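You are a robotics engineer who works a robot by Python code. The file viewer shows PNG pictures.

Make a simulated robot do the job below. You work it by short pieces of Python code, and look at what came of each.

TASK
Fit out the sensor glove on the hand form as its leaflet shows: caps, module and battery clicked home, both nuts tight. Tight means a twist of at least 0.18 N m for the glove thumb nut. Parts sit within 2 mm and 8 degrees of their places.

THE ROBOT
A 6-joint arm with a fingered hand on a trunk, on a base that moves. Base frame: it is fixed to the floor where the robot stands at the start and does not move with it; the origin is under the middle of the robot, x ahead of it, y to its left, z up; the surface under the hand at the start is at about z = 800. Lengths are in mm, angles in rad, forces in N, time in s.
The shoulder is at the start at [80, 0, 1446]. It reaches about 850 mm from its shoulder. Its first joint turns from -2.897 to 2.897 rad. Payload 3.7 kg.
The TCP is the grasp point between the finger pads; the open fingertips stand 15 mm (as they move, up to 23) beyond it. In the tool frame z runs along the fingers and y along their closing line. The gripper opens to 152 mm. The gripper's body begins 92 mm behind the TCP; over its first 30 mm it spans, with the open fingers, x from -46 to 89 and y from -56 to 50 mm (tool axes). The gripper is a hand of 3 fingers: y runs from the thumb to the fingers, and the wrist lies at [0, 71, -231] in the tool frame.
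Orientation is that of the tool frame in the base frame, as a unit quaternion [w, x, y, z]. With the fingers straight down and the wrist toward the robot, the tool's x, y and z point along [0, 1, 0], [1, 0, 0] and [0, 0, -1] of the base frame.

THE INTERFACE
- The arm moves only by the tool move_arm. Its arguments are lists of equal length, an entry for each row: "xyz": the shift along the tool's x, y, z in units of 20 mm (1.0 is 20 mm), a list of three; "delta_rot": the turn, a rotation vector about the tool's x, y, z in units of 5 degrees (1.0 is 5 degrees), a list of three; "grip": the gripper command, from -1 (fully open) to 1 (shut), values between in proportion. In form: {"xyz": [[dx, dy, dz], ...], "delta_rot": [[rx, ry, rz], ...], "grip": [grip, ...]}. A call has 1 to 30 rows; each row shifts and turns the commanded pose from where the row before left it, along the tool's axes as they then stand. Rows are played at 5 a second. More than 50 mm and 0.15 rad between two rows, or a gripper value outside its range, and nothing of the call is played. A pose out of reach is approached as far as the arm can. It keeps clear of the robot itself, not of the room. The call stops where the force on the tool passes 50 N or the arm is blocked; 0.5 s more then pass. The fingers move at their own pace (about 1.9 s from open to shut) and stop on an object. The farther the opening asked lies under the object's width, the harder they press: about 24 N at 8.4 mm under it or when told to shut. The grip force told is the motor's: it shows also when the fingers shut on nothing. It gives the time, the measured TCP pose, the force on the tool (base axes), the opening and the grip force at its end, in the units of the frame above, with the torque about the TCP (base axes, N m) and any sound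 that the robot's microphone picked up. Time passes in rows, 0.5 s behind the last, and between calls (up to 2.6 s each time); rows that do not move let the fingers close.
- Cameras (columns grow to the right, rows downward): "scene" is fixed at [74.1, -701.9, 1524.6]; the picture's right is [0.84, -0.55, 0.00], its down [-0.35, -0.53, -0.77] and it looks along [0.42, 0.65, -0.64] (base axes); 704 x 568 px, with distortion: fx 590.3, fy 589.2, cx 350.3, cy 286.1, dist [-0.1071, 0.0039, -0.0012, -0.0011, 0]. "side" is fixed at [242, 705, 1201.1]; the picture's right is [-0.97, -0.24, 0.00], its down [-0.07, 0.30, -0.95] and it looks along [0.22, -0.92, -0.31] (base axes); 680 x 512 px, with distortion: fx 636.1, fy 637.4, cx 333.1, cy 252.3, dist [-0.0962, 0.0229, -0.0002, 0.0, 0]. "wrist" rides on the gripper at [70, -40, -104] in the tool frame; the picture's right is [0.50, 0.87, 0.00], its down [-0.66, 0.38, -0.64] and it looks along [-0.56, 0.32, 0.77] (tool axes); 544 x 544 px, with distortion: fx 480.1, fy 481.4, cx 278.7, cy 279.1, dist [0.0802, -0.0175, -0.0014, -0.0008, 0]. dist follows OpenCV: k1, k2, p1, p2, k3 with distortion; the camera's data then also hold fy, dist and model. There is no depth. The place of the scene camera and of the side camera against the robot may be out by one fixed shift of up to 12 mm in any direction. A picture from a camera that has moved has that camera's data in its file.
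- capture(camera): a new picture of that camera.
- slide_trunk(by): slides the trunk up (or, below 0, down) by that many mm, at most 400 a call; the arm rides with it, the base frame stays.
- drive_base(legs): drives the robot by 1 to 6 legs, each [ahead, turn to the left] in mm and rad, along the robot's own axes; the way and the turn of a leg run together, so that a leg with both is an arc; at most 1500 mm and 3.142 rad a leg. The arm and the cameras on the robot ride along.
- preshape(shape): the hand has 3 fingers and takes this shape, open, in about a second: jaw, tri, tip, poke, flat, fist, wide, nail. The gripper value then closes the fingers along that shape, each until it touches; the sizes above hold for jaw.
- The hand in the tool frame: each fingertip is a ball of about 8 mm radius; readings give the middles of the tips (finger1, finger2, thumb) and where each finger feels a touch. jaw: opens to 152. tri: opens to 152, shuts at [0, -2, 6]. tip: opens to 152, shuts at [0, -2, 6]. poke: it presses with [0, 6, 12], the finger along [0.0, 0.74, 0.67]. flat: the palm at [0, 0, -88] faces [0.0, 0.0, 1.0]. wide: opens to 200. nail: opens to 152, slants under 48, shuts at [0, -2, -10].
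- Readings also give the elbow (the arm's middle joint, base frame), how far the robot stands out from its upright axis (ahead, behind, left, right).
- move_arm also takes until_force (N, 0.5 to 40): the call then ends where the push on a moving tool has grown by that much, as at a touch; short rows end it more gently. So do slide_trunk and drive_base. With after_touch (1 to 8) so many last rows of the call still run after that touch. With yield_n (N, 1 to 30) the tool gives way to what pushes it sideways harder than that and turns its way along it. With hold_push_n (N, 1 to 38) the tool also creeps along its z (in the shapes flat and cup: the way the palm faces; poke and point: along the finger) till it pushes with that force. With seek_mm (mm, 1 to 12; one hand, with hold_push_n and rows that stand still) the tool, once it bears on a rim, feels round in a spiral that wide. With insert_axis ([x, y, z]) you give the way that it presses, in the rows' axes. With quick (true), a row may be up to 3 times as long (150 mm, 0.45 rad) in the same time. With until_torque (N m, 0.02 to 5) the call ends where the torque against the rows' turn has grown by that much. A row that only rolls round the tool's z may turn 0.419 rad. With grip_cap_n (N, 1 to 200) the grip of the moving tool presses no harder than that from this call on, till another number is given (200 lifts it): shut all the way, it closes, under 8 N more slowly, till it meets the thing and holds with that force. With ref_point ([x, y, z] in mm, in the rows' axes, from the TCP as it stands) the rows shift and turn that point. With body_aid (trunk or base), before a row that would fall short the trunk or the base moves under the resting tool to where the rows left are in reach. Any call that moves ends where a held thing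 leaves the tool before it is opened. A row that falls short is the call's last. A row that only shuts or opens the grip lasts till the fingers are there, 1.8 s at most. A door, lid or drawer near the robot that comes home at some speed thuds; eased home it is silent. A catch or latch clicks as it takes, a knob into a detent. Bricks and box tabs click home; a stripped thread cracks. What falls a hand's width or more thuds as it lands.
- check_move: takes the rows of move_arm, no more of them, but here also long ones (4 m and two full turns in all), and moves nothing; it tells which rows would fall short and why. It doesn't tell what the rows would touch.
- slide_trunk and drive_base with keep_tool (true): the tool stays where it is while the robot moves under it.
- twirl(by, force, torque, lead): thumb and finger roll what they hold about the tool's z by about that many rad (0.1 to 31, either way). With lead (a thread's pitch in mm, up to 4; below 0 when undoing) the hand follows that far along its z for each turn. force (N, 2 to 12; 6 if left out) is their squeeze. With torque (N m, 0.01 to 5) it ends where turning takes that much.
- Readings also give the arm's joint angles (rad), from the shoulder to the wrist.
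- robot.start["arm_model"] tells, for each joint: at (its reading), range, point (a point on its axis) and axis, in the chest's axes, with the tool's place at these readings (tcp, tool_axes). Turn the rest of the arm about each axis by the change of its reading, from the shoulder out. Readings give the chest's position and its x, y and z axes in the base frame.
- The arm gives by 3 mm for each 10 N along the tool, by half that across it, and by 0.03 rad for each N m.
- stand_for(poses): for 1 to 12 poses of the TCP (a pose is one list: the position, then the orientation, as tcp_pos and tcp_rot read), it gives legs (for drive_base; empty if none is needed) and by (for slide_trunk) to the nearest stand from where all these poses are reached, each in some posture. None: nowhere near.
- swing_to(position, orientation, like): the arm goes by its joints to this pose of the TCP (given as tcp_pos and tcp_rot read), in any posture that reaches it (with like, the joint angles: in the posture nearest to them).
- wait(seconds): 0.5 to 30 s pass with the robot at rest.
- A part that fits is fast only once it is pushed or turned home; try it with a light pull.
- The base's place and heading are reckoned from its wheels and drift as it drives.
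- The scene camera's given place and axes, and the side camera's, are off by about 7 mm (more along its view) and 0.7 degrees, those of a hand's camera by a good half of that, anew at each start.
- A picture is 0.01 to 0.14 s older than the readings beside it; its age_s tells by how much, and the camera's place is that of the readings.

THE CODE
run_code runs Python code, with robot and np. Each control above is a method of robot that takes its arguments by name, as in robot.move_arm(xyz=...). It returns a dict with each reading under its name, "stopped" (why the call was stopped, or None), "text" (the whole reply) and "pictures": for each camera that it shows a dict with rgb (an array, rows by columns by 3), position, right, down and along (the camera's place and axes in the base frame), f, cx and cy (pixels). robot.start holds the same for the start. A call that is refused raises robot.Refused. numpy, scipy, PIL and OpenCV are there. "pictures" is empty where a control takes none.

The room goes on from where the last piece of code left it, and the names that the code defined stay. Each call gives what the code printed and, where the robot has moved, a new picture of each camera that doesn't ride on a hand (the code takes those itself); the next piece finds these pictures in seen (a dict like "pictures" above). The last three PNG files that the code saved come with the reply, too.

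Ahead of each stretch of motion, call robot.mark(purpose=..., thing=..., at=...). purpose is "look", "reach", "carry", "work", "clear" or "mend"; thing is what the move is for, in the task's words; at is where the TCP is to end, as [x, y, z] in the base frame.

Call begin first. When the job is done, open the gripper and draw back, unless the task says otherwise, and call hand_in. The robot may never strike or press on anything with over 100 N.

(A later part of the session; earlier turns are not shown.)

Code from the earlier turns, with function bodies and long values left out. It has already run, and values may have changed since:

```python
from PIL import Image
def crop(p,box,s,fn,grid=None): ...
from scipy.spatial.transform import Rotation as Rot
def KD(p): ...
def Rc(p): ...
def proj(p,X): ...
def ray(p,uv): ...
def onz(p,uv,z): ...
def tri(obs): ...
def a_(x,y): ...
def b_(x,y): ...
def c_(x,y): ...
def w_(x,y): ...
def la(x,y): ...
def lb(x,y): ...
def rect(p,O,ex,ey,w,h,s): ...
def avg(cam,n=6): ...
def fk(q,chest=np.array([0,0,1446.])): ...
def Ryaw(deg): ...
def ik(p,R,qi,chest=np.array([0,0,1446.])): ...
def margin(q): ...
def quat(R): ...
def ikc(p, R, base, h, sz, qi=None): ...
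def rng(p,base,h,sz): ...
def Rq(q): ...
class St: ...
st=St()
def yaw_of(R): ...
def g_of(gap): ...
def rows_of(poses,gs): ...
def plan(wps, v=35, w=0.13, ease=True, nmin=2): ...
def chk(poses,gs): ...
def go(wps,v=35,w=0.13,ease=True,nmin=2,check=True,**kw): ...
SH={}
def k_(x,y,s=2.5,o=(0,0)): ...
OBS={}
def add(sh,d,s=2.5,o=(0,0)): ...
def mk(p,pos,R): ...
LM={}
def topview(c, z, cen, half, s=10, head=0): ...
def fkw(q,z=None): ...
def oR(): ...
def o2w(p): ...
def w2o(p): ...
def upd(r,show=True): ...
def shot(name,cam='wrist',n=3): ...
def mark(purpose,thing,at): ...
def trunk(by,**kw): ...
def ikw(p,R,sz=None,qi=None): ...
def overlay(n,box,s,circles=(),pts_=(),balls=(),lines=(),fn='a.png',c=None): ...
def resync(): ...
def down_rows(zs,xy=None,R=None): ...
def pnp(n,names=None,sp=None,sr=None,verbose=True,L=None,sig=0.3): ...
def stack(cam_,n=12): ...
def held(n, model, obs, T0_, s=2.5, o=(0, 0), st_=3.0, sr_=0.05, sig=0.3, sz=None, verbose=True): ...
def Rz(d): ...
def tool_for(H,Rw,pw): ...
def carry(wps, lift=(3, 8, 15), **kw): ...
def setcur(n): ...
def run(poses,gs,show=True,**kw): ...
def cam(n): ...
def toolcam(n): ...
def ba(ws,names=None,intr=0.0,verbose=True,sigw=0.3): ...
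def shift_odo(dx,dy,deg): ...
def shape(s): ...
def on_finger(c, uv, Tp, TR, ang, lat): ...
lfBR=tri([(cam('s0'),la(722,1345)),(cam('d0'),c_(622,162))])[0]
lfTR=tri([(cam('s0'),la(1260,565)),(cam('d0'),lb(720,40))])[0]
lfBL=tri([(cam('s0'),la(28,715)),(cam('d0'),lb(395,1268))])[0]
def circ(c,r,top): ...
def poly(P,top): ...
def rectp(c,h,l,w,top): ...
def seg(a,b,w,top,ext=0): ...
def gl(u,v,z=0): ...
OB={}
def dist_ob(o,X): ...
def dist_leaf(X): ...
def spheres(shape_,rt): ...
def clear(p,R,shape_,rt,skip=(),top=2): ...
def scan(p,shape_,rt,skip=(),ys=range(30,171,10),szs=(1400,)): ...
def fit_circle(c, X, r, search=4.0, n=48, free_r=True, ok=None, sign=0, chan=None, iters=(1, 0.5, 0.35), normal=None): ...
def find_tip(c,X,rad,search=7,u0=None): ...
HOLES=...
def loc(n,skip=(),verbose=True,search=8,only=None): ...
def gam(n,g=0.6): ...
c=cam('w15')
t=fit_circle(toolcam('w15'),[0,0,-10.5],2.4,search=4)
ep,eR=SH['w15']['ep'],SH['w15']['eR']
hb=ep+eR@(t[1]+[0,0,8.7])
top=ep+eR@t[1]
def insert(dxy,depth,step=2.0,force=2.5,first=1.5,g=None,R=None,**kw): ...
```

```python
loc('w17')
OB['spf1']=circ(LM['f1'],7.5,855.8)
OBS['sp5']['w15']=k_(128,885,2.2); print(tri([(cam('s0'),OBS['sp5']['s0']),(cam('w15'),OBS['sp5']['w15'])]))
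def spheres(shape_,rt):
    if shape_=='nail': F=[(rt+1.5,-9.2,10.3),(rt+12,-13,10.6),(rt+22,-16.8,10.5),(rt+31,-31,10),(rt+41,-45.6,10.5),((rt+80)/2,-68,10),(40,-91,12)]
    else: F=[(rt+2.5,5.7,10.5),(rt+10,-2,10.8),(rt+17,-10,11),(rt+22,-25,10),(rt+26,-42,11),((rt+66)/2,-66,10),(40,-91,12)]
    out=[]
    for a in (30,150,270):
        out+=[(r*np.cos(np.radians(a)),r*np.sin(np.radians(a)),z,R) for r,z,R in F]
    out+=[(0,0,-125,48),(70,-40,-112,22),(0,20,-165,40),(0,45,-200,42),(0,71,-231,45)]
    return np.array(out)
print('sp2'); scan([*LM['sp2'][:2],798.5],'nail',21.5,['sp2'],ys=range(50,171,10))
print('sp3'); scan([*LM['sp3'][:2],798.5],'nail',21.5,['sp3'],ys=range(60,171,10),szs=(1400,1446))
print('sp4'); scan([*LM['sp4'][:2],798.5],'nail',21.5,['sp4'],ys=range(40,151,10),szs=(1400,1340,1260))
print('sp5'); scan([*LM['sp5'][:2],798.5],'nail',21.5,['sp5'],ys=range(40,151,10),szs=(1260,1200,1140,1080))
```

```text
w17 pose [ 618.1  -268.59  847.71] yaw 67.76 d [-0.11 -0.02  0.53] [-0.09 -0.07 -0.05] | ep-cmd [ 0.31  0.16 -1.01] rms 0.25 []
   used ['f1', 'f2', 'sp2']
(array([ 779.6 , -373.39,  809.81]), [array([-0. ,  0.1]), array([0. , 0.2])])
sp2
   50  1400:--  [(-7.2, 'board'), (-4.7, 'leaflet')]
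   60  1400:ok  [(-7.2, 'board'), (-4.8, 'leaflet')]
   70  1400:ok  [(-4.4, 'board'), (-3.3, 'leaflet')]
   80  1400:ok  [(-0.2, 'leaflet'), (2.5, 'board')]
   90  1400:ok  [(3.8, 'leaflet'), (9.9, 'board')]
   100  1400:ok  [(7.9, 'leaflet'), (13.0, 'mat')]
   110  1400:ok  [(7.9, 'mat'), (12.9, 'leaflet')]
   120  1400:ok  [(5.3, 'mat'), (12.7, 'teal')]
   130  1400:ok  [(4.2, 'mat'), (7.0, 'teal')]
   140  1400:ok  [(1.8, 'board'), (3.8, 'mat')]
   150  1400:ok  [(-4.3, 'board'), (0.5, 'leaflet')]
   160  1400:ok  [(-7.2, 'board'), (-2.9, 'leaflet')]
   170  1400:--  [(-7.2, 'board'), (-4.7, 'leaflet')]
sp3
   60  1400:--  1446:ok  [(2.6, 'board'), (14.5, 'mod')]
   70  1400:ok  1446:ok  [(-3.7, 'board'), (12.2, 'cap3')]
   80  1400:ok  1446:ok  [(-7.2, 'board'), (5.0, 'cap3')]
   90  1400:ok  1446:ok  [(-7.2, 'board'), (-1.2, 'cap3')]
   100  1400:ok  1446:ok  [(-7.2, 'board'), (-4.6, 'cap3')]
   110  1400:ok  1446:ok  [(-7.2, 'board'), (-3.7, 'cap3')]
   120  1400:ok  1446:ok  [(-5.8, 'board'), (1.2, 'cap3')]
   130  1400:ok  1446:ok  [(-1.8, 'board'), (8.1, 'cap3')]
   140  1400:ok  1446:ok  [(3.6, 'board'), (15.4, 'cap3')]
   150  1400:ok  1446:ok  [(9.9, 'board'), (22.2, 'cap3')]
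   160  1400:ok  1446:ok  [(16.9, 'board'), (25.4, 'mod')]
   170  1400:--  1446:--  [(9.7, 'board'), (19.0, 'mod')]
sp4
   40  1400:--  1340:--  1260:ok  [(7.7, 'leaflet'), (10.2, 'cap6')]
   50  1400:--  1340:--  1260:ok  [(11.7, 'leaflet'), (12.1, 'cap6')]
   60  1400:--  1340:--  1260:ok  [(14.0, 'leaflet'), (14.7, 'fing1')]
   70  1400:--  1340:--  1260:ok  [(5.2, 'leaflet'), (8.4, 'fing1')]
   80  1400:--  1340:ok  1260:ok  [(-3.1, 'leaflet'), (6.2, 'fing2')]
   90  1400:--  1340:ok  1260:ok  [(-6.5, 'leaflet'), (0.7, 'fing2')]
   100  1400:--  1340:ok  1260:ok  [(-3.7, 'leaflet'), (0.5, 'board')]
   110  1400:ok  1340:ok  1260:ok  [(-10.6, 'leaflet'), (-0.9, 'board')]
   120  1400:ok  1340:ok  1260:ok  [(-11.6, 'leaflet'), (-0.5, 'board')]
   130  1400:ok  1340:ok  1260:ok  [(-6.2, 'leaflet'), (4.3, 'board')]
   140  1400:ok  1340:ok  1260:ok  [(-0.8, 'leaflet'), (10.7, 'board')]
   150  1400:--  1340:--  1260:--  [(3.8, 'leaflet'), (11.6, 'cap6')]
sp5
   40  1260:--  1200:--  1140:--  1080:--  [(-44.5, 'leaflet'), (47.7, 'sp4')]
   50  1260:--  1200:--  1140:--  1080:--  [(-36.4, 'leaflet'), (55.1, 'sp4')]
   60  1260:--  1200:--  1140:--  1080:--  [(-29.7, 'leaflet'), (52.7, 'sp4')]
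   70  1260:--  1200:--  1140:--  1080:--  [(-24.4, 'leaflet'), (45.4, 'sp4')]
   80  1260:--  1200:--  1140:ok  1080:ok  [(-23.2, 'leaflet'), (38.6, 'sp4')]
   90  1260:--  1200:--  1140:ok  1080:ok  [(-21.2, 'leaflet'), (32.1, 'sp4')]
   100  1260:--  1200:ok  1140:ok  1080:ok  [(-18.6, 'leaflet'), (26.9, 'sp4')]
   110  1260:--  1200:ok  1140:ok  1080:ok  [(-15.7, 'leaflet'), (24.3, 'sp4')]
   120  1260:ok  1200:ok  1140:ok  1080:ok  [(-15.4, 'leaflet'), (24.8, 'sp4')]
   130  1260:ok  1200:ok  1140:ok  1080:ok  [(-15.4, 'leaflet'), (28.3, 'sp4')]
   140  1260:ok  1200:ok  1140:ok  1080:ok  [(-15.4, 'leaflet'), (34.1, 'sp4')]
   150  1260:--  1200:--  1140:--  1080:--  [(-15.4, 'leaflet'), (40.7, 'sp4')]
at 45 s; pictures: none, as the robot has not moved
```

```python
LM['sp5']=np.array([780.5,-373.2,808.7]); OB['sp5']=circ(LM['sp5'],7.5,808.8)
def minclear(ps,shape_,rt,skip=()):
    out=[]
    prev=(st.cp,st.cR)
    for i,(p,R) in enumerate(ps):
        for t in (0.5,1):
            out.append((clear(prev[0]*(1-t)+p*t,R,shape_,rt if np.isscalar(rt) else rt[i],skip,1)[0],i))
        prev=(p,R)
    return min(out)
def leave(g,wps,lift=(2,8,18),hold=2,v=32,w=0.13,shape_='nail',skip=(),dry=False,**kw):
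    # open in place, rise straight, then flow on along wps
    p0,R0,g0=st.cp.copy(),st.cR.copy(),st.g
    pre=[(p0,R0)]*hold+[(p0+[0,0,h],R0) for h in lift]
    st.cp=pre[-1][0]; st.g=g
    ps,gs=plan(wps,v=v,w=w); st.cp=p0; st.g=g0
    ps=pre+ps; gs=np.r_[[g]*len(pre),gs]
    mc=minclear(ps,shape_,8+38*(1-gs),skip)
    t=chk(ps,gs).split('\n')[0] if len(ps)<=30 else chk(ps[::-2][::-1],gs[::-2][::-1]).split('\n')[0]
    print(len(ps),t,mc)
    if dry or not t.startswith('every'): return None
    return run(ps,gs,**kw)
setcur('w17')
T=LM['sp2']; Ry=Ryaw(110); g=g_of(27)
mark('reach','spacer',[T[0],T[1],798.5])
leave(g,[(st.cp+[8,15,36],Ryaw(76),g),((T[0]-8,T[1]-20,858),Ryaw(104),g),((T[0],T[1],828),Ry,g),((T[0],T[1],814),Ry,g)],skip=['spf1','pin_f1'],v=25)
p=shot('w18'); loc('w18')
crop(p,(0,0,544,544),1.6,'w.png',50)
```

```text
14 every row is in reach ((1.7, 'fing1'), 0)
t 49.8 p [ 672.13 -172.99  815.16] yaw 110.10 tilt [-0.06 -0.36] | rd-cmd [0.87 1.66 1.4 ] fk-cmd [0.24 1.41 0.91] dR [-0.06 -0.36  0.11]
   F [-0.1, 0.3, -0.4] M [0.03, 0.03, -0.03] gap 25.2 ff 0.1 stop None q [-0.73, 0.377, 0.0, 1.134, -0.682, -1.311, -1.787] trunk 1400.2
   tips [[18.3, 11.3, -9.8], [-17.8, 11.8, -9.8], [0.1, -21.3, -10.1]]
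w18 pose [ 671.84 -173.46  815.25] yaw 110.02 d [-0.29 -0.47  0.1 ] [ 0.05  0.02 -0.08] | ep-cmd [0.26 1.07 1.25] rms 0.13 []
   used ['tealA', 'tealB', 'teal1', 'teal2', 'teal3', 'teal4', 'sp2']
at 50 s; pictures: scene, side, w.png
```

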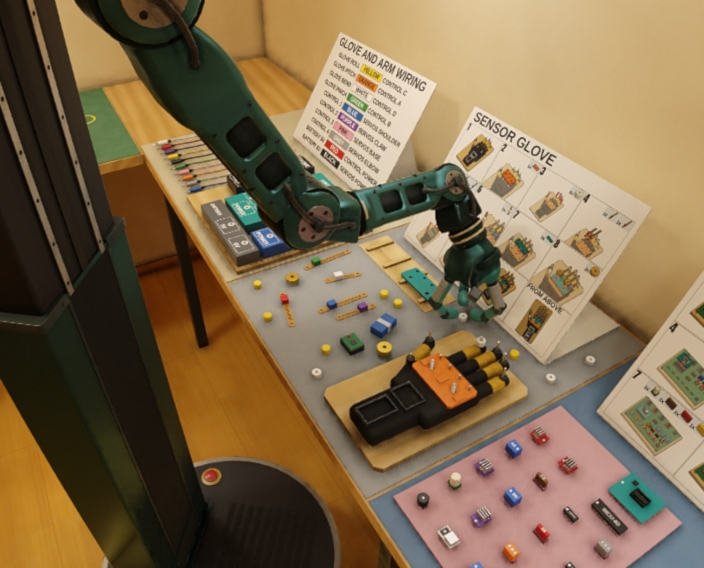

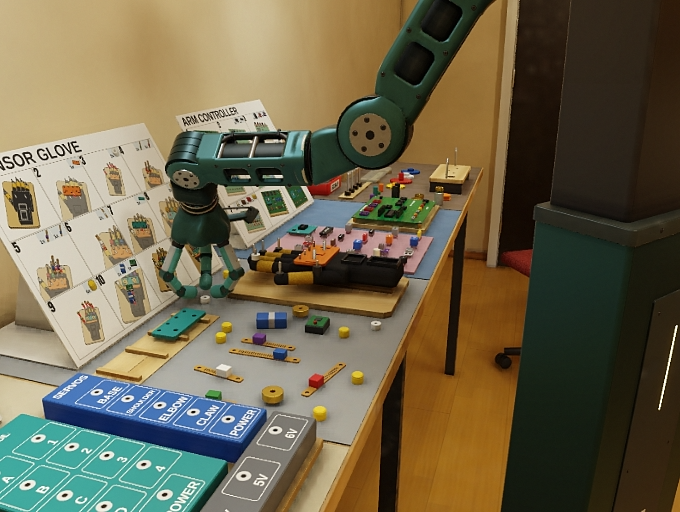

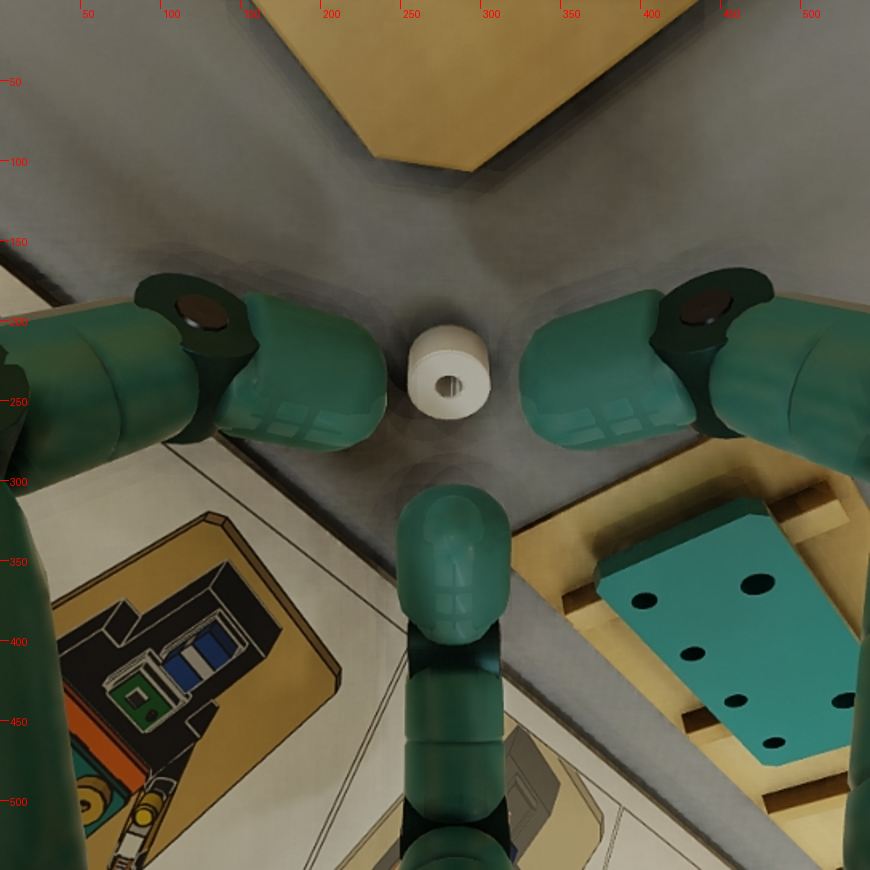

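```python
def grasp(T,zg=798.2,cap=5,R=None,nshut=3):
    R=st.cR if R is None else R; z0=st.cp[2]; xy=np.array(T[:2])
    n=max(2,int(np.ceil((z0-zg-2)/6)))
    zs=list(np.linspace(z0,zg+2,n+1)[1:])+[zg+0.5,zg]
    ps=[(np.r_[xy,z],R) for z in zs]; gs=[st.g]*len(ps)
    ps+=[ps[-1]]*nshut; gs+=[1]*nshut
    return run(ps,gs,grip_cap_n=cap)
setcur('w18')
grasp(T,R=Ry)
del OB['sp2']; del HOLES['sp2']
p=shot('w19'); loc('w19')
print(fit_circle(toolcam('w19'),[0,0,SH['w19']['ep'][2]-808.7],2.4,search=5))
crop(gam('w19',0.75),(170,170,390,390),3,'w.png',20)
```

```text
t 51.9 p [ 670.92 -174.34  797.82] yaw 109.99 tilt [0.21 0.15] | rd-cmd [-0.64  0.58 -0.4 ] fk-cmd [-0.66 -0.21 -0.37] dR [ 0.21  0.15 -0.01]
   F [0.2, 0.0, 0.1] M [-0.01, 0.0, -0.01] gap 11.4 ff 5.1 stop None q [-0.723, 0.394, 0.0, 1.042, -0.688, -1.253, -1.749] trunk 1400.2
   tips [[11.7, 7.3, -11.2], [-11.7, 7.5, -10.1], [0.5, -12.8, -9.4]]
   >> mean force: [-0.1, 0.42, 0.84]
   >> touch: [[6.3, 2.9, -9.6], [-7.0, 2.9, -9.8], [-0.3, -7.1, -9.7]]
w19 pose [ 670.77 -174.47  798.16] yaw 109.96 d [-0.15 -0.13  0.34] [ 0.09 -0.01 -0.03] | ep-cmd [-0.8   0.05 -0.04] rms 0.10 []
   used ['tealB', 'teal1', 'teal2', 'teal3', 'teal4']
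(array([284.28, 281.78]), array([  0.45,   0.39, -10.54]), np.float64(2.3788748844870136), np.float64(0.875))
at 52 s; pictures: scene, side, w.png
```

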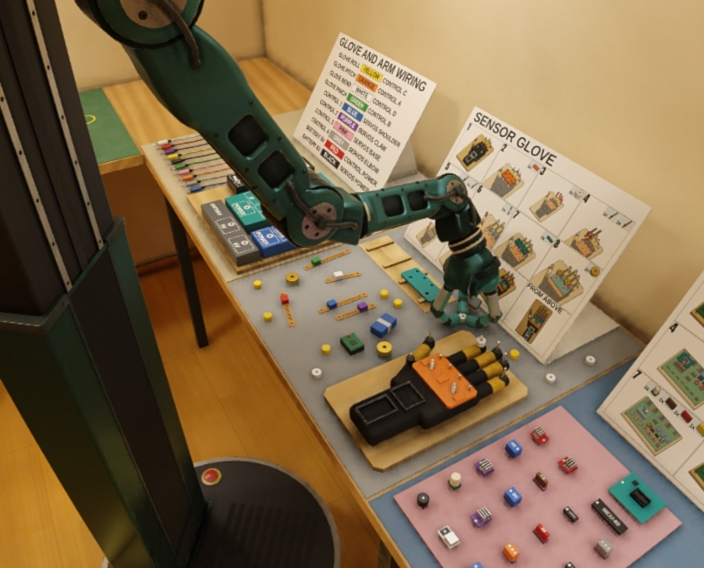

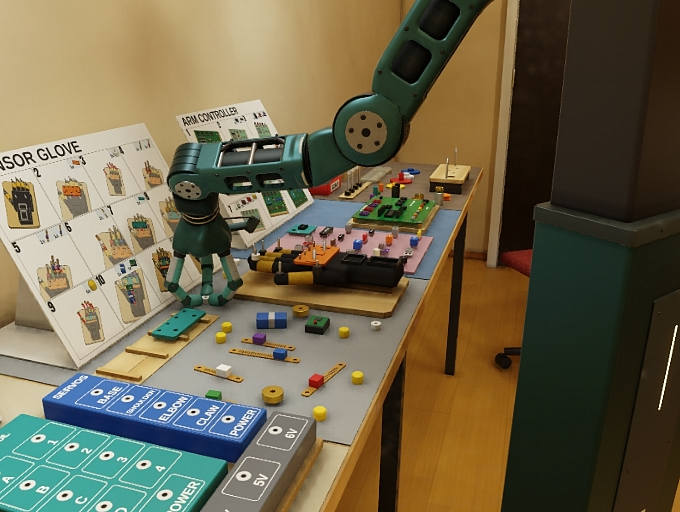

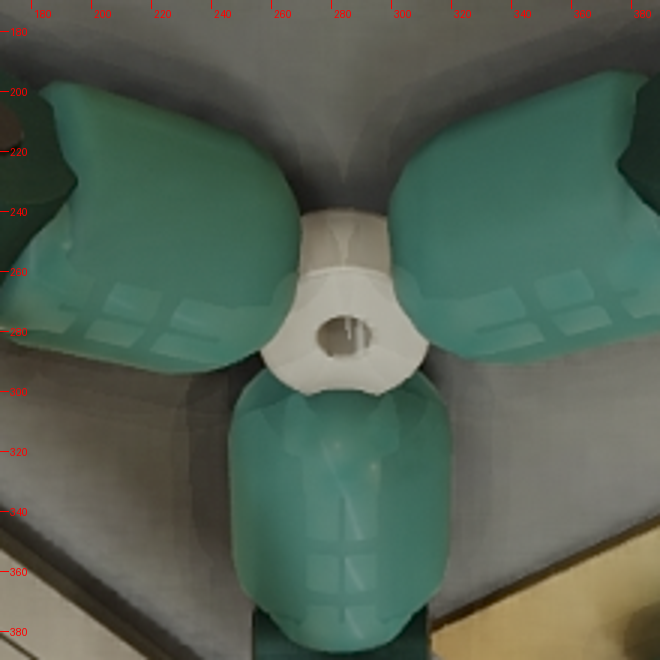

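```python
def over_pin(k,yaw,Hs,gap=5,h=8.7):
    Ry=Ryaw(yaw); return np.r_[LM[k][:2],LM[k][2]+gap+h]-Ry@np.array(Hs),Ry
def pin_report(n,k,zt,h=8.7,r=2.4,fn='w.png'):
    t=fit_circle(toolcam(n),[0.3,0,zt],r,search=5); ep,eR=SH[n]['ep'],SH[n]['eR']
    top=ep+eR@t[1]; hb=ep+eR@(t[1]+[0,0,h]); print('in hand',t[1],round(t[2],2),t[3],'| hole-pin',hb-LM[k])
    P=LM[k]; c=cam(n); v=P-c['position']; e=np.cross(v,[0,0,1]); e/=np.linalg.norm(e)
    SH['_g']=gam(n,0.65)
    a=overlay('_g',(235,175,330,310),6,circles=[(LM[k+'f'],6.3),(top,r)],lines=[[LM[k+'f']+2*e,P+2*e],[LM[k+'f']-2*e,P-2*e]],c=c,fn=None); del SH['_g']
    b=Image.fromarray(SH[n]['rgb']).resize((810,810),Image.BICUBIC); im=Image.new('RGB',(1380,810)); im.paste(a,(0,0)); im.paste(b,(570,0)); im.save(fn)
    return hb-LM[k]
setcur('w19'); st.cR=Ry
tp,Ry=over_pin('f2',114,[0.45,0.39,-10.5]); print(tp,clear(tp-[0,0,20],Ry,'nail',20,['pin_f2']))
mark('carry','spacer',tp-[0,0,20])
carry([(st.cp+[-6,-6,62],Ryaw(111),1),(tp+[10,35,24],Ry,1),(tp+[0,0,12],Ry,1),(tp,Ry,1)],lift=(4,12,20),v=25)
p=shot('w20'); loc('w20'); off=pin_report('w20','f2',-10.5)
```

```text
[ 630.86 -294.44  869.35] [(3.3, 'fing1'), (6.4, 'fing2')]
t 55.0 p [ 630.71 -295.3   868.87] yaw 113.75 tilt [0.18 0.27] | rd-cmd [-0.2  -0.8  -0.25] fk-cmd [-0.11 -0.93 -0.72] dR [ 0.18  0.27 -0.25]
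   F [-1.2, 0.4, -0.9] M [-0.01, -0.01, 0.0] gap 12.6 ff 4.9 stop None q [-0.407, 0.281, 0.0, 1.489, -0.522, -1.309, -2.274] trunk 1400.2
   tips [[11.7, 7.3, -11.2], [-12.3, 6.5, -10.7], [0.6, -12.7, -11.4]]
   >> touch: [[7.1, 3.4, -10.0], [-6.7, 2.4, -10.5], [-0.1, -6.8, -10.8]]
w20 pose [ 630.68 -295.18  868.76] yaw 113.81 d [-0.03  0.12 -0.11] [0.17 0.01 0.06] | ep-cmd [-0.18 -0.74 -0.6 ] rms 0.20 []
   used ['f3', 'f4', 'tealB', 'teal4']
in hand [ -0.28   0.56 -10.5 ] 2.43 0.9583333333333334 | hole-pin [ 0.43 -0.3   4.4 ]
at 55 s; pictures: scene, side, w.png
```

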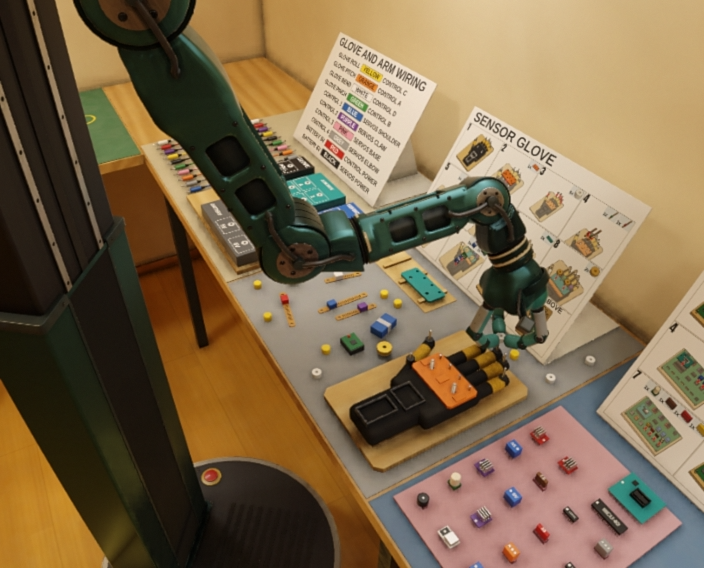

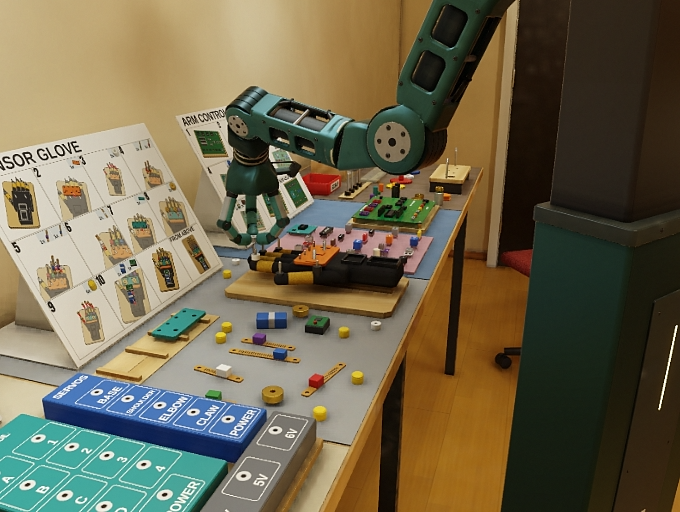

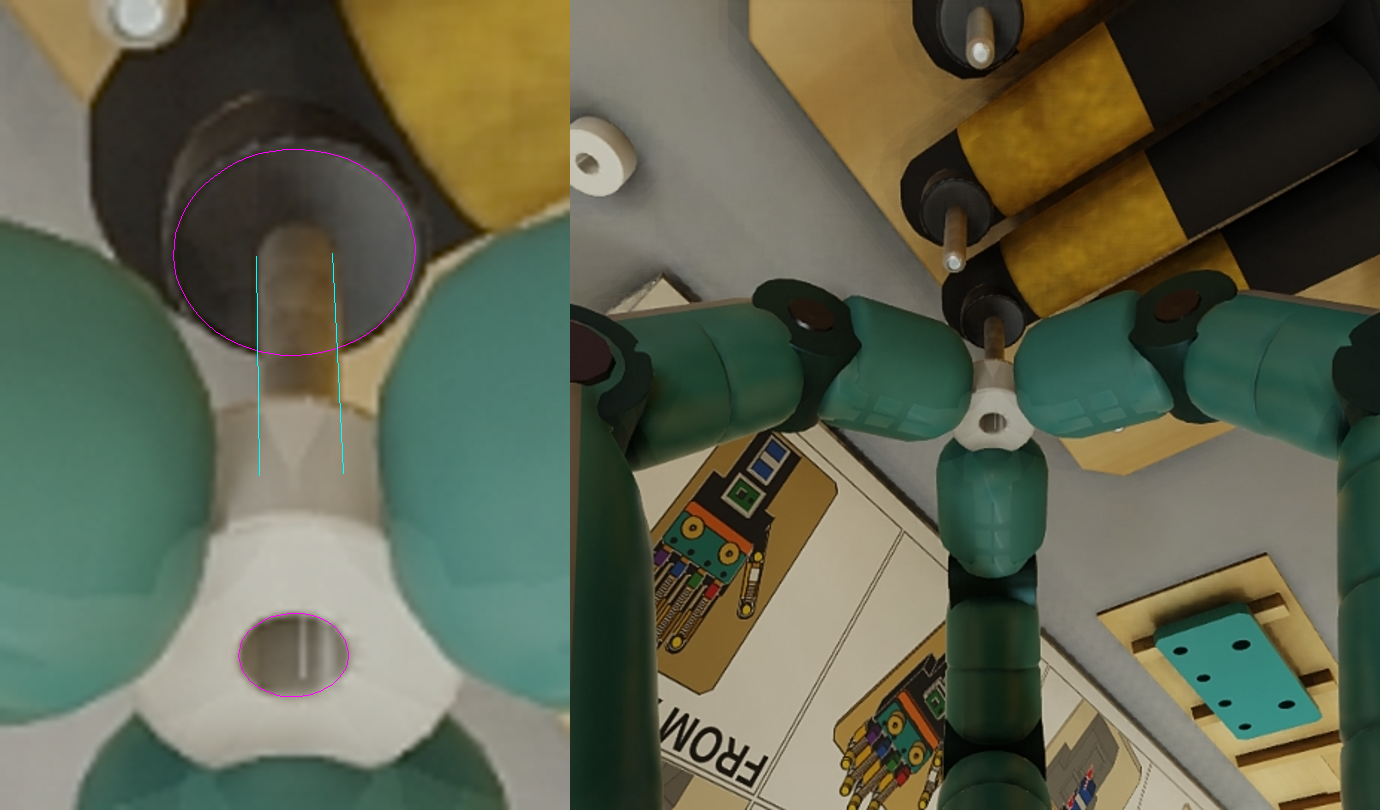

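```python
setcur('w20')
r=insert([-0.7,0.7],20.0,first=1.0,step=2.0,force=5)
p=shot('w21')
crop(gam('w21',0.75),(170,170,390,390),3,'w.png',20)
```

```text
t 57.7 p [ 630.76 -295.27  849.85] yaw 113.75 tilt [0.18 0.27] | rd-cmd [ 0.88 -1.25  0.64] fk-cmd [ 0.69 -0.32  1.55] dR [-0.17 -0.01 -0.06]
   F [-0.1, 0.1, -0.2] M [0.0, 0.04, 0.03] gap 12.1 ff 4.8 stop None q [-0.408, 0.278, 0.0, 1.424, -0.532, -1.25, -2.238] trunk 1400.2
   tips [[12.3, 7.4, -10.9], [-12.3, 6.5, -10.7], [-0.5, -12.2, -10.2]]
   >> touch: [[7.6, 2.5, -9.7], [-7.2, 3.0, -11.3], [-0.7, -6.1, -11.0]]
at 58 s; pictures: scene, side, w.png
```

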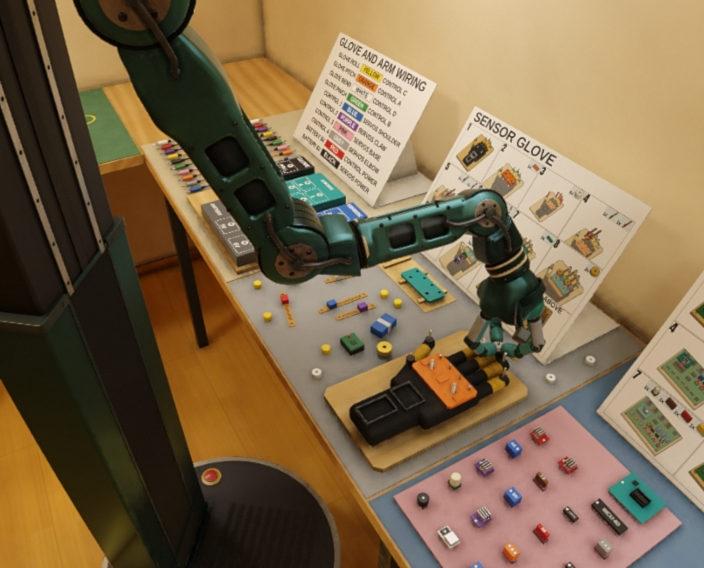

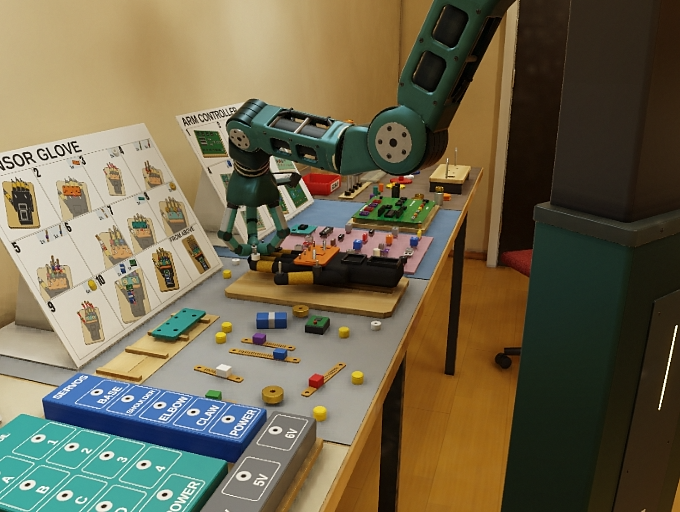

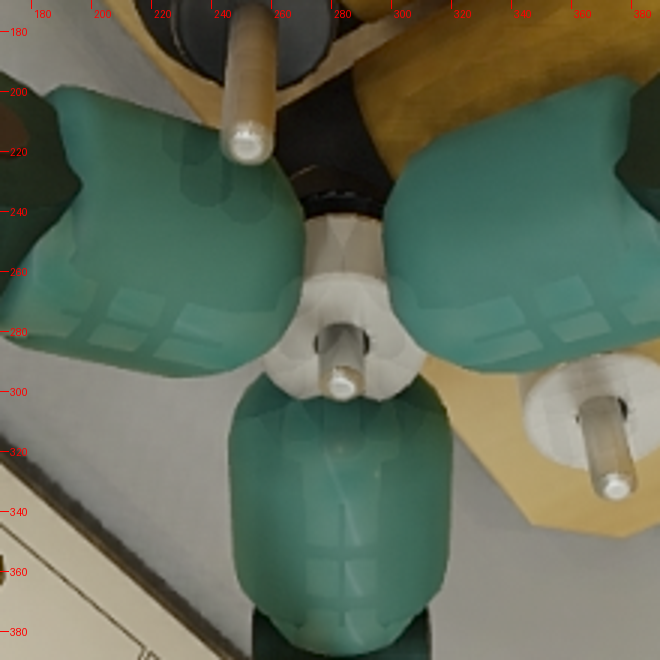

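```python
loc('w21',verbose=False); setcur('w21')
OB['spf2']=circ(LM['f2'],7.5,855.8)
T=LM['sp3']; Ry=Ryaw(150); g=g_of(27)
mark('reach','spacer',[T[0],T[1],798.5])
leave(g,[(st.cp+[-18,10,40],Ryaw(117),g),((500,-205,893),Ryaw(135),g),((T[0]+12,T[1]+0,850),Ryaw(148),g),((T[0],T[1],826),Ry,g),((T[0],T[1],814),Ry,g)],skip=['spf2','pin_f2'],v=32)
p=shot('w22'); loc('w22')
crop(p,(0,0,544,544),1.6,'w.png',50)
```

```text
18 would fall short: row 14, 15, 16, 17, 18 (row 14: the arm would meet the robot's body; short by 10.0 mm and 0.017 rad; another posture of the arm reaches the last pose; with body_aid the robot looks for a place from which the rows are in reach) ((3.9, 'fing1'), 0)
w22 pose [ 630.06 -294.67  849.87] yaw 113.81 d [-0.7   0.6   0.02] [0.13 0.04 0.06] | ep-cmd [-0. -0.  0.] rms 0.26 []
   used ['f1', 'f2', 'f3', 'f4', 'tealB', 'teal3', 'teal4']
at 58 s; pictures: scene, side, w.png
```

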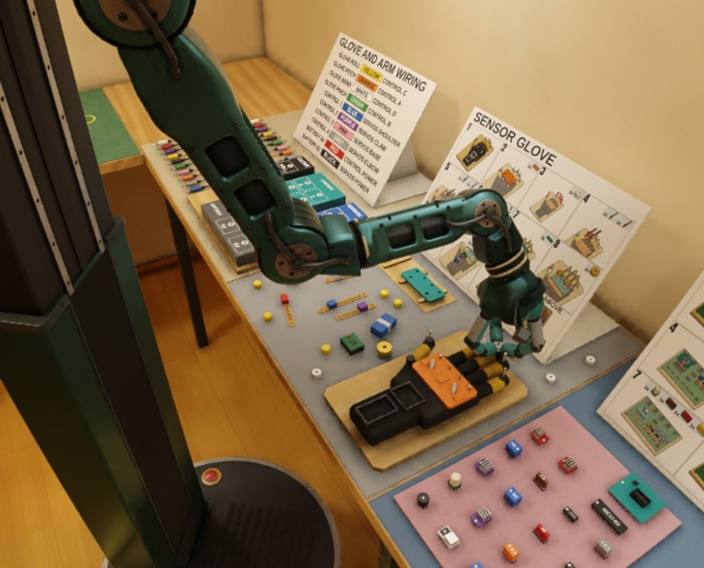

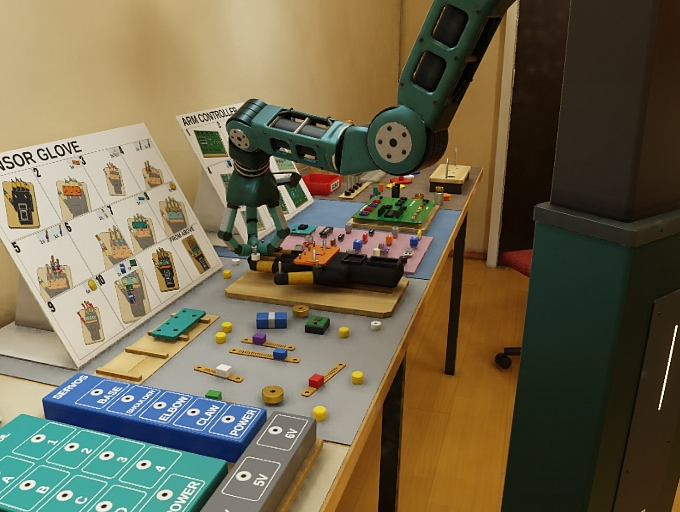

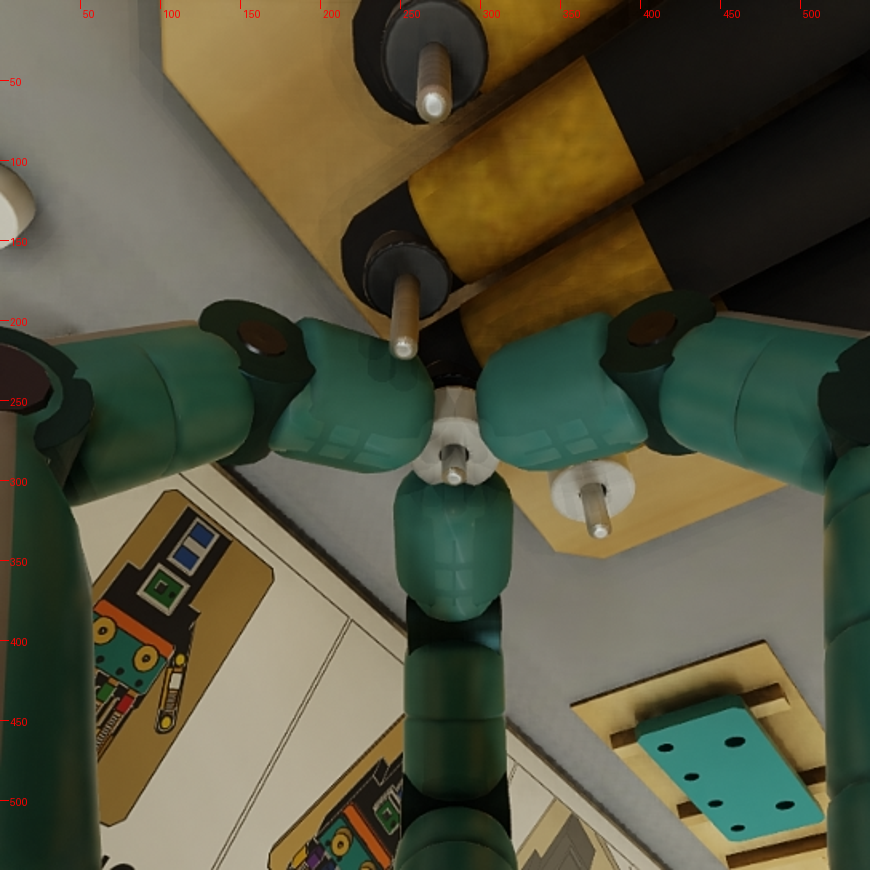

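```python
cs,cd=cam('s0'),cam('d0')
n2B=tri([(cs,(597,411)),(cd,(243,249))])[0]
r1,r2=ray(cs,[(597,411),(703,271)]); nrm=np.cross(r1,r2); d=ray(cd,(177,114))[0]; t=nrm@(cs['position']-cd['position'])/(nrm@d); n2T=cd['position']+t*d
print(n2B,n2T)
n2R=onz(cs,(703,506),801); print(n2R)
im=SH['sA']['rgb'].copy()
crop(SH['sA'],(520,250,704,440),5,'a.png',20)
crop(SH['dA'],(160,95,290,300),4.6,'b.png',20)
```

```text
[ 710.75 -449.38  800.41] [ 848.34 -461.71 1067.9 ]
[ 701.54 -647.65  801.  ]
at 58 s; pictures: a.png, b.png
```

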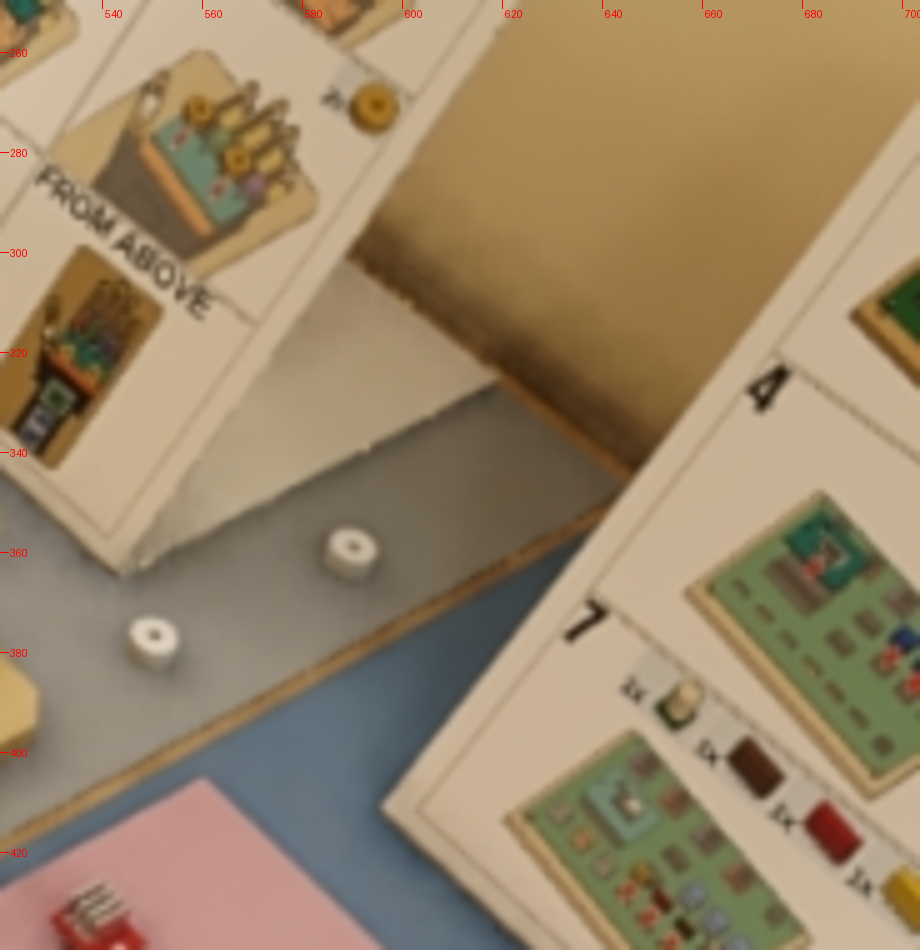

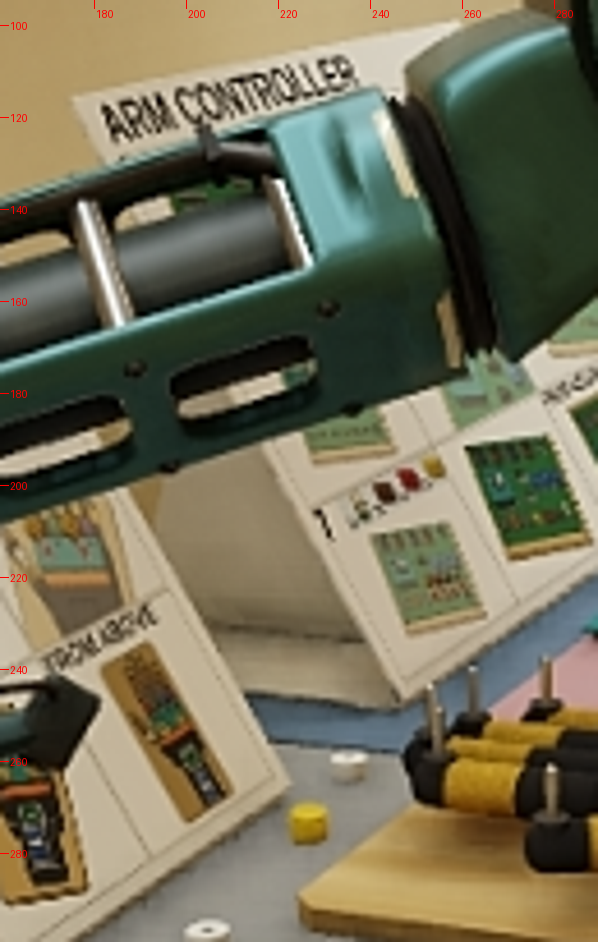

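```python
def dist_rect(X,O,A,B):
    e1=A-O; L1=np.linalg.norm(e1); e1=e1/L1; e2=B-O; e2=e2-e1*(e1@e2); L2=np.linalg.norm(e2); e2=e2/L2
    Y=X-O; a=np.clip(Y@e1,0,L1); b=np.clip(Y@e2,0,L2)
    return np.linalg.norm(Y-np.outer(a,e1)-np.outer(b,e2),axis=1)-1.5
n2T=np.array([855,-458,1064.]); n2E=n2B+np.array([-20,-400,0])
def dist_leaf(X): return np.minimum(dist_rect(X,lfBR,lfBL,lfTR),dist_rect(X,n2B,n2E,n2T))
def spheres(shape_,rt):
    if shape_=='nail':
        pip=64.6-(25-rt)*0.62
        F=[(rt+1.5,-9.2,10.3),(rt+12,-13,10.6),(rt+22,-16.8,10.5),((rt+22+pip)/2,-31,10),(pip,-45.6,10.5),(pip*.67+13.3,-61,10),(pip*.33+26.7,-76,10),(40,-91,11)]
    else: F=[(rt+2.5,5.7,10.5),(rt+10,-2,10.8),(rt+17,-10,11),(rt+22,-25,10),(rt*.72+35,-42,11),(rt*.36+38,-66,10),(40,-91,11)]
    out=[]
    for a in (30,150,270):
        out+=[(r*np.cos(np.radians(a)),r*np.sin(np.radians(a)),z,R) for r,z,R in F]
    for z in (-102,-117,-131):
        out+=[(36*np.cos(a),38*np.sin(a),z,12) for a in np.linspace(0,2*np.pi,16,endpoint=False)]
    out+=[(72,-41,-112,20),(50,-28,-125,12),(0,12,-160,38),(0,40,-192,40),(0,71,-231,45)]
    return np.array(out)
def lean(yaw,deg,dirn):
    # top of the hand leans by deg toward the direction dirn
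    ax=np.array([-np.sin(np.radians(dirn)),np.cos(np.radians(dirn)),0]); return Rot.from_rotvec(ax*np.radians(deg)).as_matrix()@Ryaw(yaw)
def cl_leaf(p,R,rt,sh='nail'):
    sp=spheres(sh,rt); X=np.array(p)+sp[:,:3]@R.T; d=dist_leaf(X)-sp[:,3]; return d.min(),int(d.argmin())
def best_exit(p0,R,rt,sh='nail'):
    # dynamic programming over x steps with free y and z
    xs=np.arange(0,-131,-5.); ys=np.arange(-24,25,2.); best=None
    for slope in (0.1,0.3,0.6,1.0):
        C=np.array([[cl_leaf(p0+[x,y,min(-x*slope,70)],R,rt,sh)[0] for y in ys] for x in xs])
        V=np.where(ys==0,C[0],-99); path=[]
        for i in range(1,len(xs)):
            M=np.stack([np.r_[[-99]*max(s,0),V[max(-s,0):len(V)-max(s,0)],[-99]*max(-s,0)] for s in (0,-1,1,-2,2)]); V=np.minimum(M.max(0),C[i])
        if best is None or V.max()>best[0]: best=(round(V.max(),1),slope)
    return best
P5=np.r_[LM['sp5'][:2],808.7]
out=[]
for yaw in range(80,145,10):
    for deg in (8,11,14):
        for dirn in (210,230,250,270):
            R=lean(yaw,deg,dirn); p0=P5+R[:,2]*10.5; c0=cl_leaf(p0,R,20)
            if c0[0]>1: out.append((yaw,deg,dirn,round(c0[0],1),c0[1],best_exit(p0,R,20)))
for o in sorted(out,key=lambda o:-o[5][0])[:25]:
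    R=lean(*o[:3]); p0=P5+R[:,2]*10.5
    print(o,[sz for sz in (1340,1300,1260,1220) if (lambda q,e:e<1e-4 and q[3]>0.35 and margin(q)>0.05)(*ikw(p0,R,sz))])
```

```text
(90, 14, 250, np.float64(1.8), 68, (np.float64(1.8), 0.1)) []
(90, 11, 250, np.float64(1.7), 4, (np.float64(1.7), 0.1)) []
(100, 11, 270, np.float64(3.5), 28, (np.float64(0.9), 0.6)) []
(100, 11, 250, np.float64(1.0), 28, (np.float64(0.5), 0.3)) [1220]
(100, 14, 250, np.float64(2.2), 68, (np.float64(0.4), 0.3)) [1220]
(100, 14, 230, np.float64(2.3), 28, (np.float64(0.0), 0.1)) [1260, 1220]
(110, 11, 250, np.float64(2.8), 29, (np.float64(-5.0), 0.6)) [1260, 1220]
(110, 11, 270, np.float64(3.8), 28, (np.float64(-5.2), 0.6)) [1220]
(110, 14, 250, np.float64(2.2), 69, (np.float64(-5.5), 1.0)) [1220]
(120, 14, 250, np.float64(1.8), 72, (np.float64(-5.7), 0.1)) [1260, 1220]
(110, 14, 230, np.float64(1.3), 29, (np.float64(-5.9), 0.6)) [1260, 1220]
(120, 14, 230, np.float64(2.2), 29, (np.float64(-5.9), 0.1)) [1300, 1260, 1220]
(120, 11, 250, np.float64(1.3), 29, (np.float64(-6.1), 1.0)) [1260, 1220]
at 58 s; pictures: none, as the robot has not moved
```

```python
out=[]
for sh,off in (('jaw',-7.5),('nail',10.5)):
  for yaw in range(80,150,10):
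    for deg in (10,13,16,20):
        for dirn in (200,215,230,245,260,275):
            R=lean(yaw,deg,dirn); p0=P5+R[:,2]*off; c0=cl_leaf(p0,R,19,sh)
            if c0[0]>2.5: out.append((sh,yaw,deg,dirn,round(float(c0[0]),1),c0[1],best_exit(p0,R,19,sh)))
for o in sorted(out,key=lambda o:-o[6][0])[:24]:
    R=lean(*o[1:4]); p0=P5+R[:,2]*(10.5 if o[0]=='nail' else -7.5)
    print(o[:6],float(o[6][0]),o[6][1],[sz for sz in (1340,1300,1260,1220,1180) if (lambda q,e:e<1e-4 and q[3]>0.35 and margin(q)>0.05)(*ikw(p0,R,sz))])
```

```text
('jaw', 90, 20, 215, 8.7, 20) 8.1 1.0 [1300, 1260, 1220, 1180]
('jaw', 100, 20, 215, 8.2, 20) 6.3 0.3 [1340, 1300, 1260, 1220, 1180]
('jaw', 100, 20, 200, 6.1, 27) 6.1 0.1 [1340, 1300, 1260, 1220, 1180]
('jaw', 90, 16, 230, 5.7, 48) 5.7 1.0 [1260, 1220, 1180]
('jaw', 90, 20, 200, 5.7, 26) 5.7 1.0 [1340, 1300, 1260, 1220, 1180]
('jaw', 100, 16, 230, 5.7, 49) 5.7 1.0 [1300, 1260, 1220, 1180]
('jaw', 100, 16, 215, 5.4, 26) 5.4 1.0 [1300, 1260, 1220, 1180]
('jaw', 90, 13, 230, 5.1, 25) 5.1 0.1 [1260, 1220, 1180]
('jaw', 90, 16, 215, 4.9, 26) 4.9 0.1 [1300, 1260, 1220, 1180]
('jaw', 90, 13, 245, 4.1, 64) 4.1 1.0 [1220, 1180]
('jaw', 100, 13, 245, 4.0, 49) 4.0 1.0 [1260, 1220, 1180]
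('jaw', 100, 13, 230, 3.8, 26) 3.8 1.0 [1260, 1220, 1180]
('jaw', 110, 10, 275, 3.8, 26) 3.8 0.3 [1220, 1180]
('jaw', 110, 16, 230, 5.3, 49) 3.7 0.1 [1300, 1260, 1220, 1180]
('jaw', 110, 13, 230, 4.9, 26) 3.6 0.6 [1300, 1260, 1220, 1180]
('jaw', 110, 13, 245, 3.7, 65) 3.6 0.1 [1260, 1220, 1180]
('jaw', 110, 16, 215, 5.7, 27) 3.4 0.6 [1340, 1300, 1260, 1220, 1180]
('jaw', 80, 16, 230, 3.3, 4) 3.3 0.1 [1220, 1180]
('jaw', 100, 10, 260, 3.3, 25) 3.3 1.0 [1220, 1180]
('jaw', 110, 20, 200, 3.8, 13) 3.3 1.0 [1340, 1300, 1260, 1220, 1180]
('jaw', 110, 20, 215, 9.4, 33) 3.3 0.1 [1340, 1300, 1260, 1220, 1180]
('jaw', 130, 16, 230, 5.5, 50) 3.3 0.1 [1300, 1260, 1220, 1180]
('jaw', 90, 10, 275, 3.2, 25) 3.2 1.0 []
('jaw', 130, 13, 230, 4.2, 13) 3.2 0.1 [1300, 1260, 1220, 1180]
at 58 s; pictures: none, as the robot has not moved
```

```python
def okq(p,R,sz,qm=0.3,m=0.04):
    q,e=ikw(p,R,sz); return e<1e-4 and q[3]>qm and margin(q)>m
T=LM['sp4']
for nm,p_,y in [('sp4',[*T[:2],798],56),('sp4',[*T[:2],798],62),('sp4 up',[*T[:2],850],60),('mid',[660,-340,888],80),('f3',[*LM['f3'][:2],885],90),('f3',[*LM['f3'][:2],885],97),('f3lo',[*LM['f3'][:2],850],92),('now',[635,-300,890],110),('f4',[*LM['f4'][:2],885],132),('f4',[*LM['f4'][:2],885],72),('tt',[*LM['thumbtip'][:2],885],135)]:
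    ok=[sz for sz in range(1160,1481,10) if okq(np.array(p_),Ryaw(y),sz)]; print(nm,y,(min(ok),max(ok)) if ok else None)
print('f3'); scan([*LM['f3'][:2],850],'nail',20,['pin_f3','fing0','fing1','fing2','fing3'],ys=range(76,110,4),szs=(1300,))
print('sp4'); scan([*T[:2],798.3],'nail',21,['sp4'],ys=range(50,72,4),szs=(1300,))
```

```text
sp4 56 (1180, 1300)
sp4 62 (1160, 1320)
sp4 up 60 (1220, 1360)
mid 80 (1230, 1480)
f3 90 (1240, 1480)
f3 97 (1220, 1480)
f3lo 92 (1200, 1480)
now 110 (1200, 1480)
f4 132 (1180, 1480)
f4 72 (1290, 1480)
tt 135 (1240, 1480)
f3
   76  1300:ok  [(4.0, 'spf2'), (4.6, 'pin_f4')]
   80  1300:ok  [(2.6, 'spf2'), (6.7, 'pin_f4')]
   84  1300:ok  [(1.2, 'spf2'), (6.5, 'pin_f2')]
   88  1300:ok  [(-0.2, 'spf2'), (5.0, 'pin_f2')]
   92  1300:ok  [(-1.6, 'spf2'), (3.6, 'pin_f2')]
   96  1300:ok  [(-2.9, 'spf2'), (2.1, 'pin_f2')]
   100  1300:ok  [(-4.2, 'spf2'), (0.6, 'pin_f2')]
   104  1300:ok  [(-5.4, 'spf2'), (-0.9, 'pin_f2')]
   108  1300:ok  [(-6.3, 'spf2'), (-2.4, 'pin_f2')]
sp4
   50  1300:--  [(11.6, 'leaflet'), (12.5, 'cap6')]
   54  1300:ok  [(13.2, 'leaflet'), (14.0, 'cap6')]
   58  1300:ok  [(14.7, 'leaflet'), (15.8, 'cap6')]
   62  1300:ok  [(13.0, 'leaflet'), (13.3, 'fing1')]
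   66  1300:ok  [(9.8, 'leaflet'), (10.6, 'fing1')]
   70  1300:ok  [(6.2, 'leaflet'), (8.8, 'fing1')]
at 58 s; pictures: none, as the robot has not moved
```

```python
g=g_of(27); Ry=Ryaw(60)
mark('clear','spacer',[645,-322,885])
leave(g,[(st.cp+[5,-10,34],Ryaw(108),g),((648,-325,887),Ryaw(100),g)],skip=['spf2','pin_f2'],v=25)
mark('reach','spacer',[T[0],T[1],798.5])
trunk(-105,keep_tool=True)
ps,gs=plan([((678,-352,876),Ryaw(72),g),((T[0]-3,T[1],845),Ry,g),((T[0],T[1],826),Ry,g),((T[0],T[1],814),Ry,g)],v=25)
t=chk(ps,gs).split('\n')[0]; print(len(ps),t,minclear(ps,'nail',21.5))
if t.startswith('every'):
    run(ps,gs)
    p=shot('w23'); loc('w23')
    crop(p,(0,0,544,544),2.5,'w.png',50)
```

```text
9 every row is in reach ((3.9, 'fing1'), 0)
t 60.8 p [ 648.95 -324.69  886.58] yaw 100.04 tilt [-0.33 -0.14] | rd-cmd [ 1.58  0.12 -0.5 ] fk-cmd [ 0.31  0.49 -0.34] dR [-0.33 -0.14  0.04]
   F [0.2, -0.4, -0.3] M [0.02, 0.0, 0.01] gap 27.0 ff 0.2 stop None q [-0.379, 0.403, 0.0, 1.365, -0.607, -1.412, -2.089] trunk 1400.2
   tips [[18.9, 11.0, -9.5], [-19.0, 11.4, -9.4], [-0.3, -22.8, -10.6]]
t 62.8 p [ 648.64 -324.63  886.28] yaw 100.04 tilt [-0.21 -0.25] | rd-cmd [ 1.38  0.02 -0.4 ] fk-cmd [-0.1   0.72 -1.03] dR [-0.21 -0.25  0.04]
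   F [0.4, 0.2, -0.2] M [-0.02, 0.01, 0.0] gap 27.0 ff 0.1 stop None q [-0.379, 0.478, 0.0, 1.649, -0.604, -1.707, -2.293] trunk 1294.7
   tips [[18.9, 11.0, -9.5], [-19.0, 11.4, -9.4], [-0.3, -22.8, -10.6]]
9 every row is in reach ((10.5, 'leaflet'), 5)
t 65.1 p [ 693.67 -362.68  812.43] yaw 60.30 tilt [-0.28 -0.16] | rd-cmd [ 0.17 -0.44 -0.8 ] fk-cmd [-0.47  0.51 -2.33] dR [-0.28 -0.16  0.3 ]
   F [-0.2, 0.1, 0.1] M [0.0, 0.01, -0.03] gap 27.0 ff 0.0 stop None q [-0.354, 0.813, 0.0, 0.724, -0.691, -1.648, -1.422] trunk 1295.0
   tips [[18.9, 11.0, -9.5], [-19.0, 11.4, -9.4], [-0.3, -22.8, -10.6]]
w23 pose [ 693.85 -361.71  812.49] yaw 60.35 d [0.18 0.97 0.06] [0.   0.   0.06] | ep-cmd [ 0.03  1.01 -1.51] rms 0.05 []
   used ['sp4', 'sp5']
at 65 s; pictures: scene, side, w.png
```

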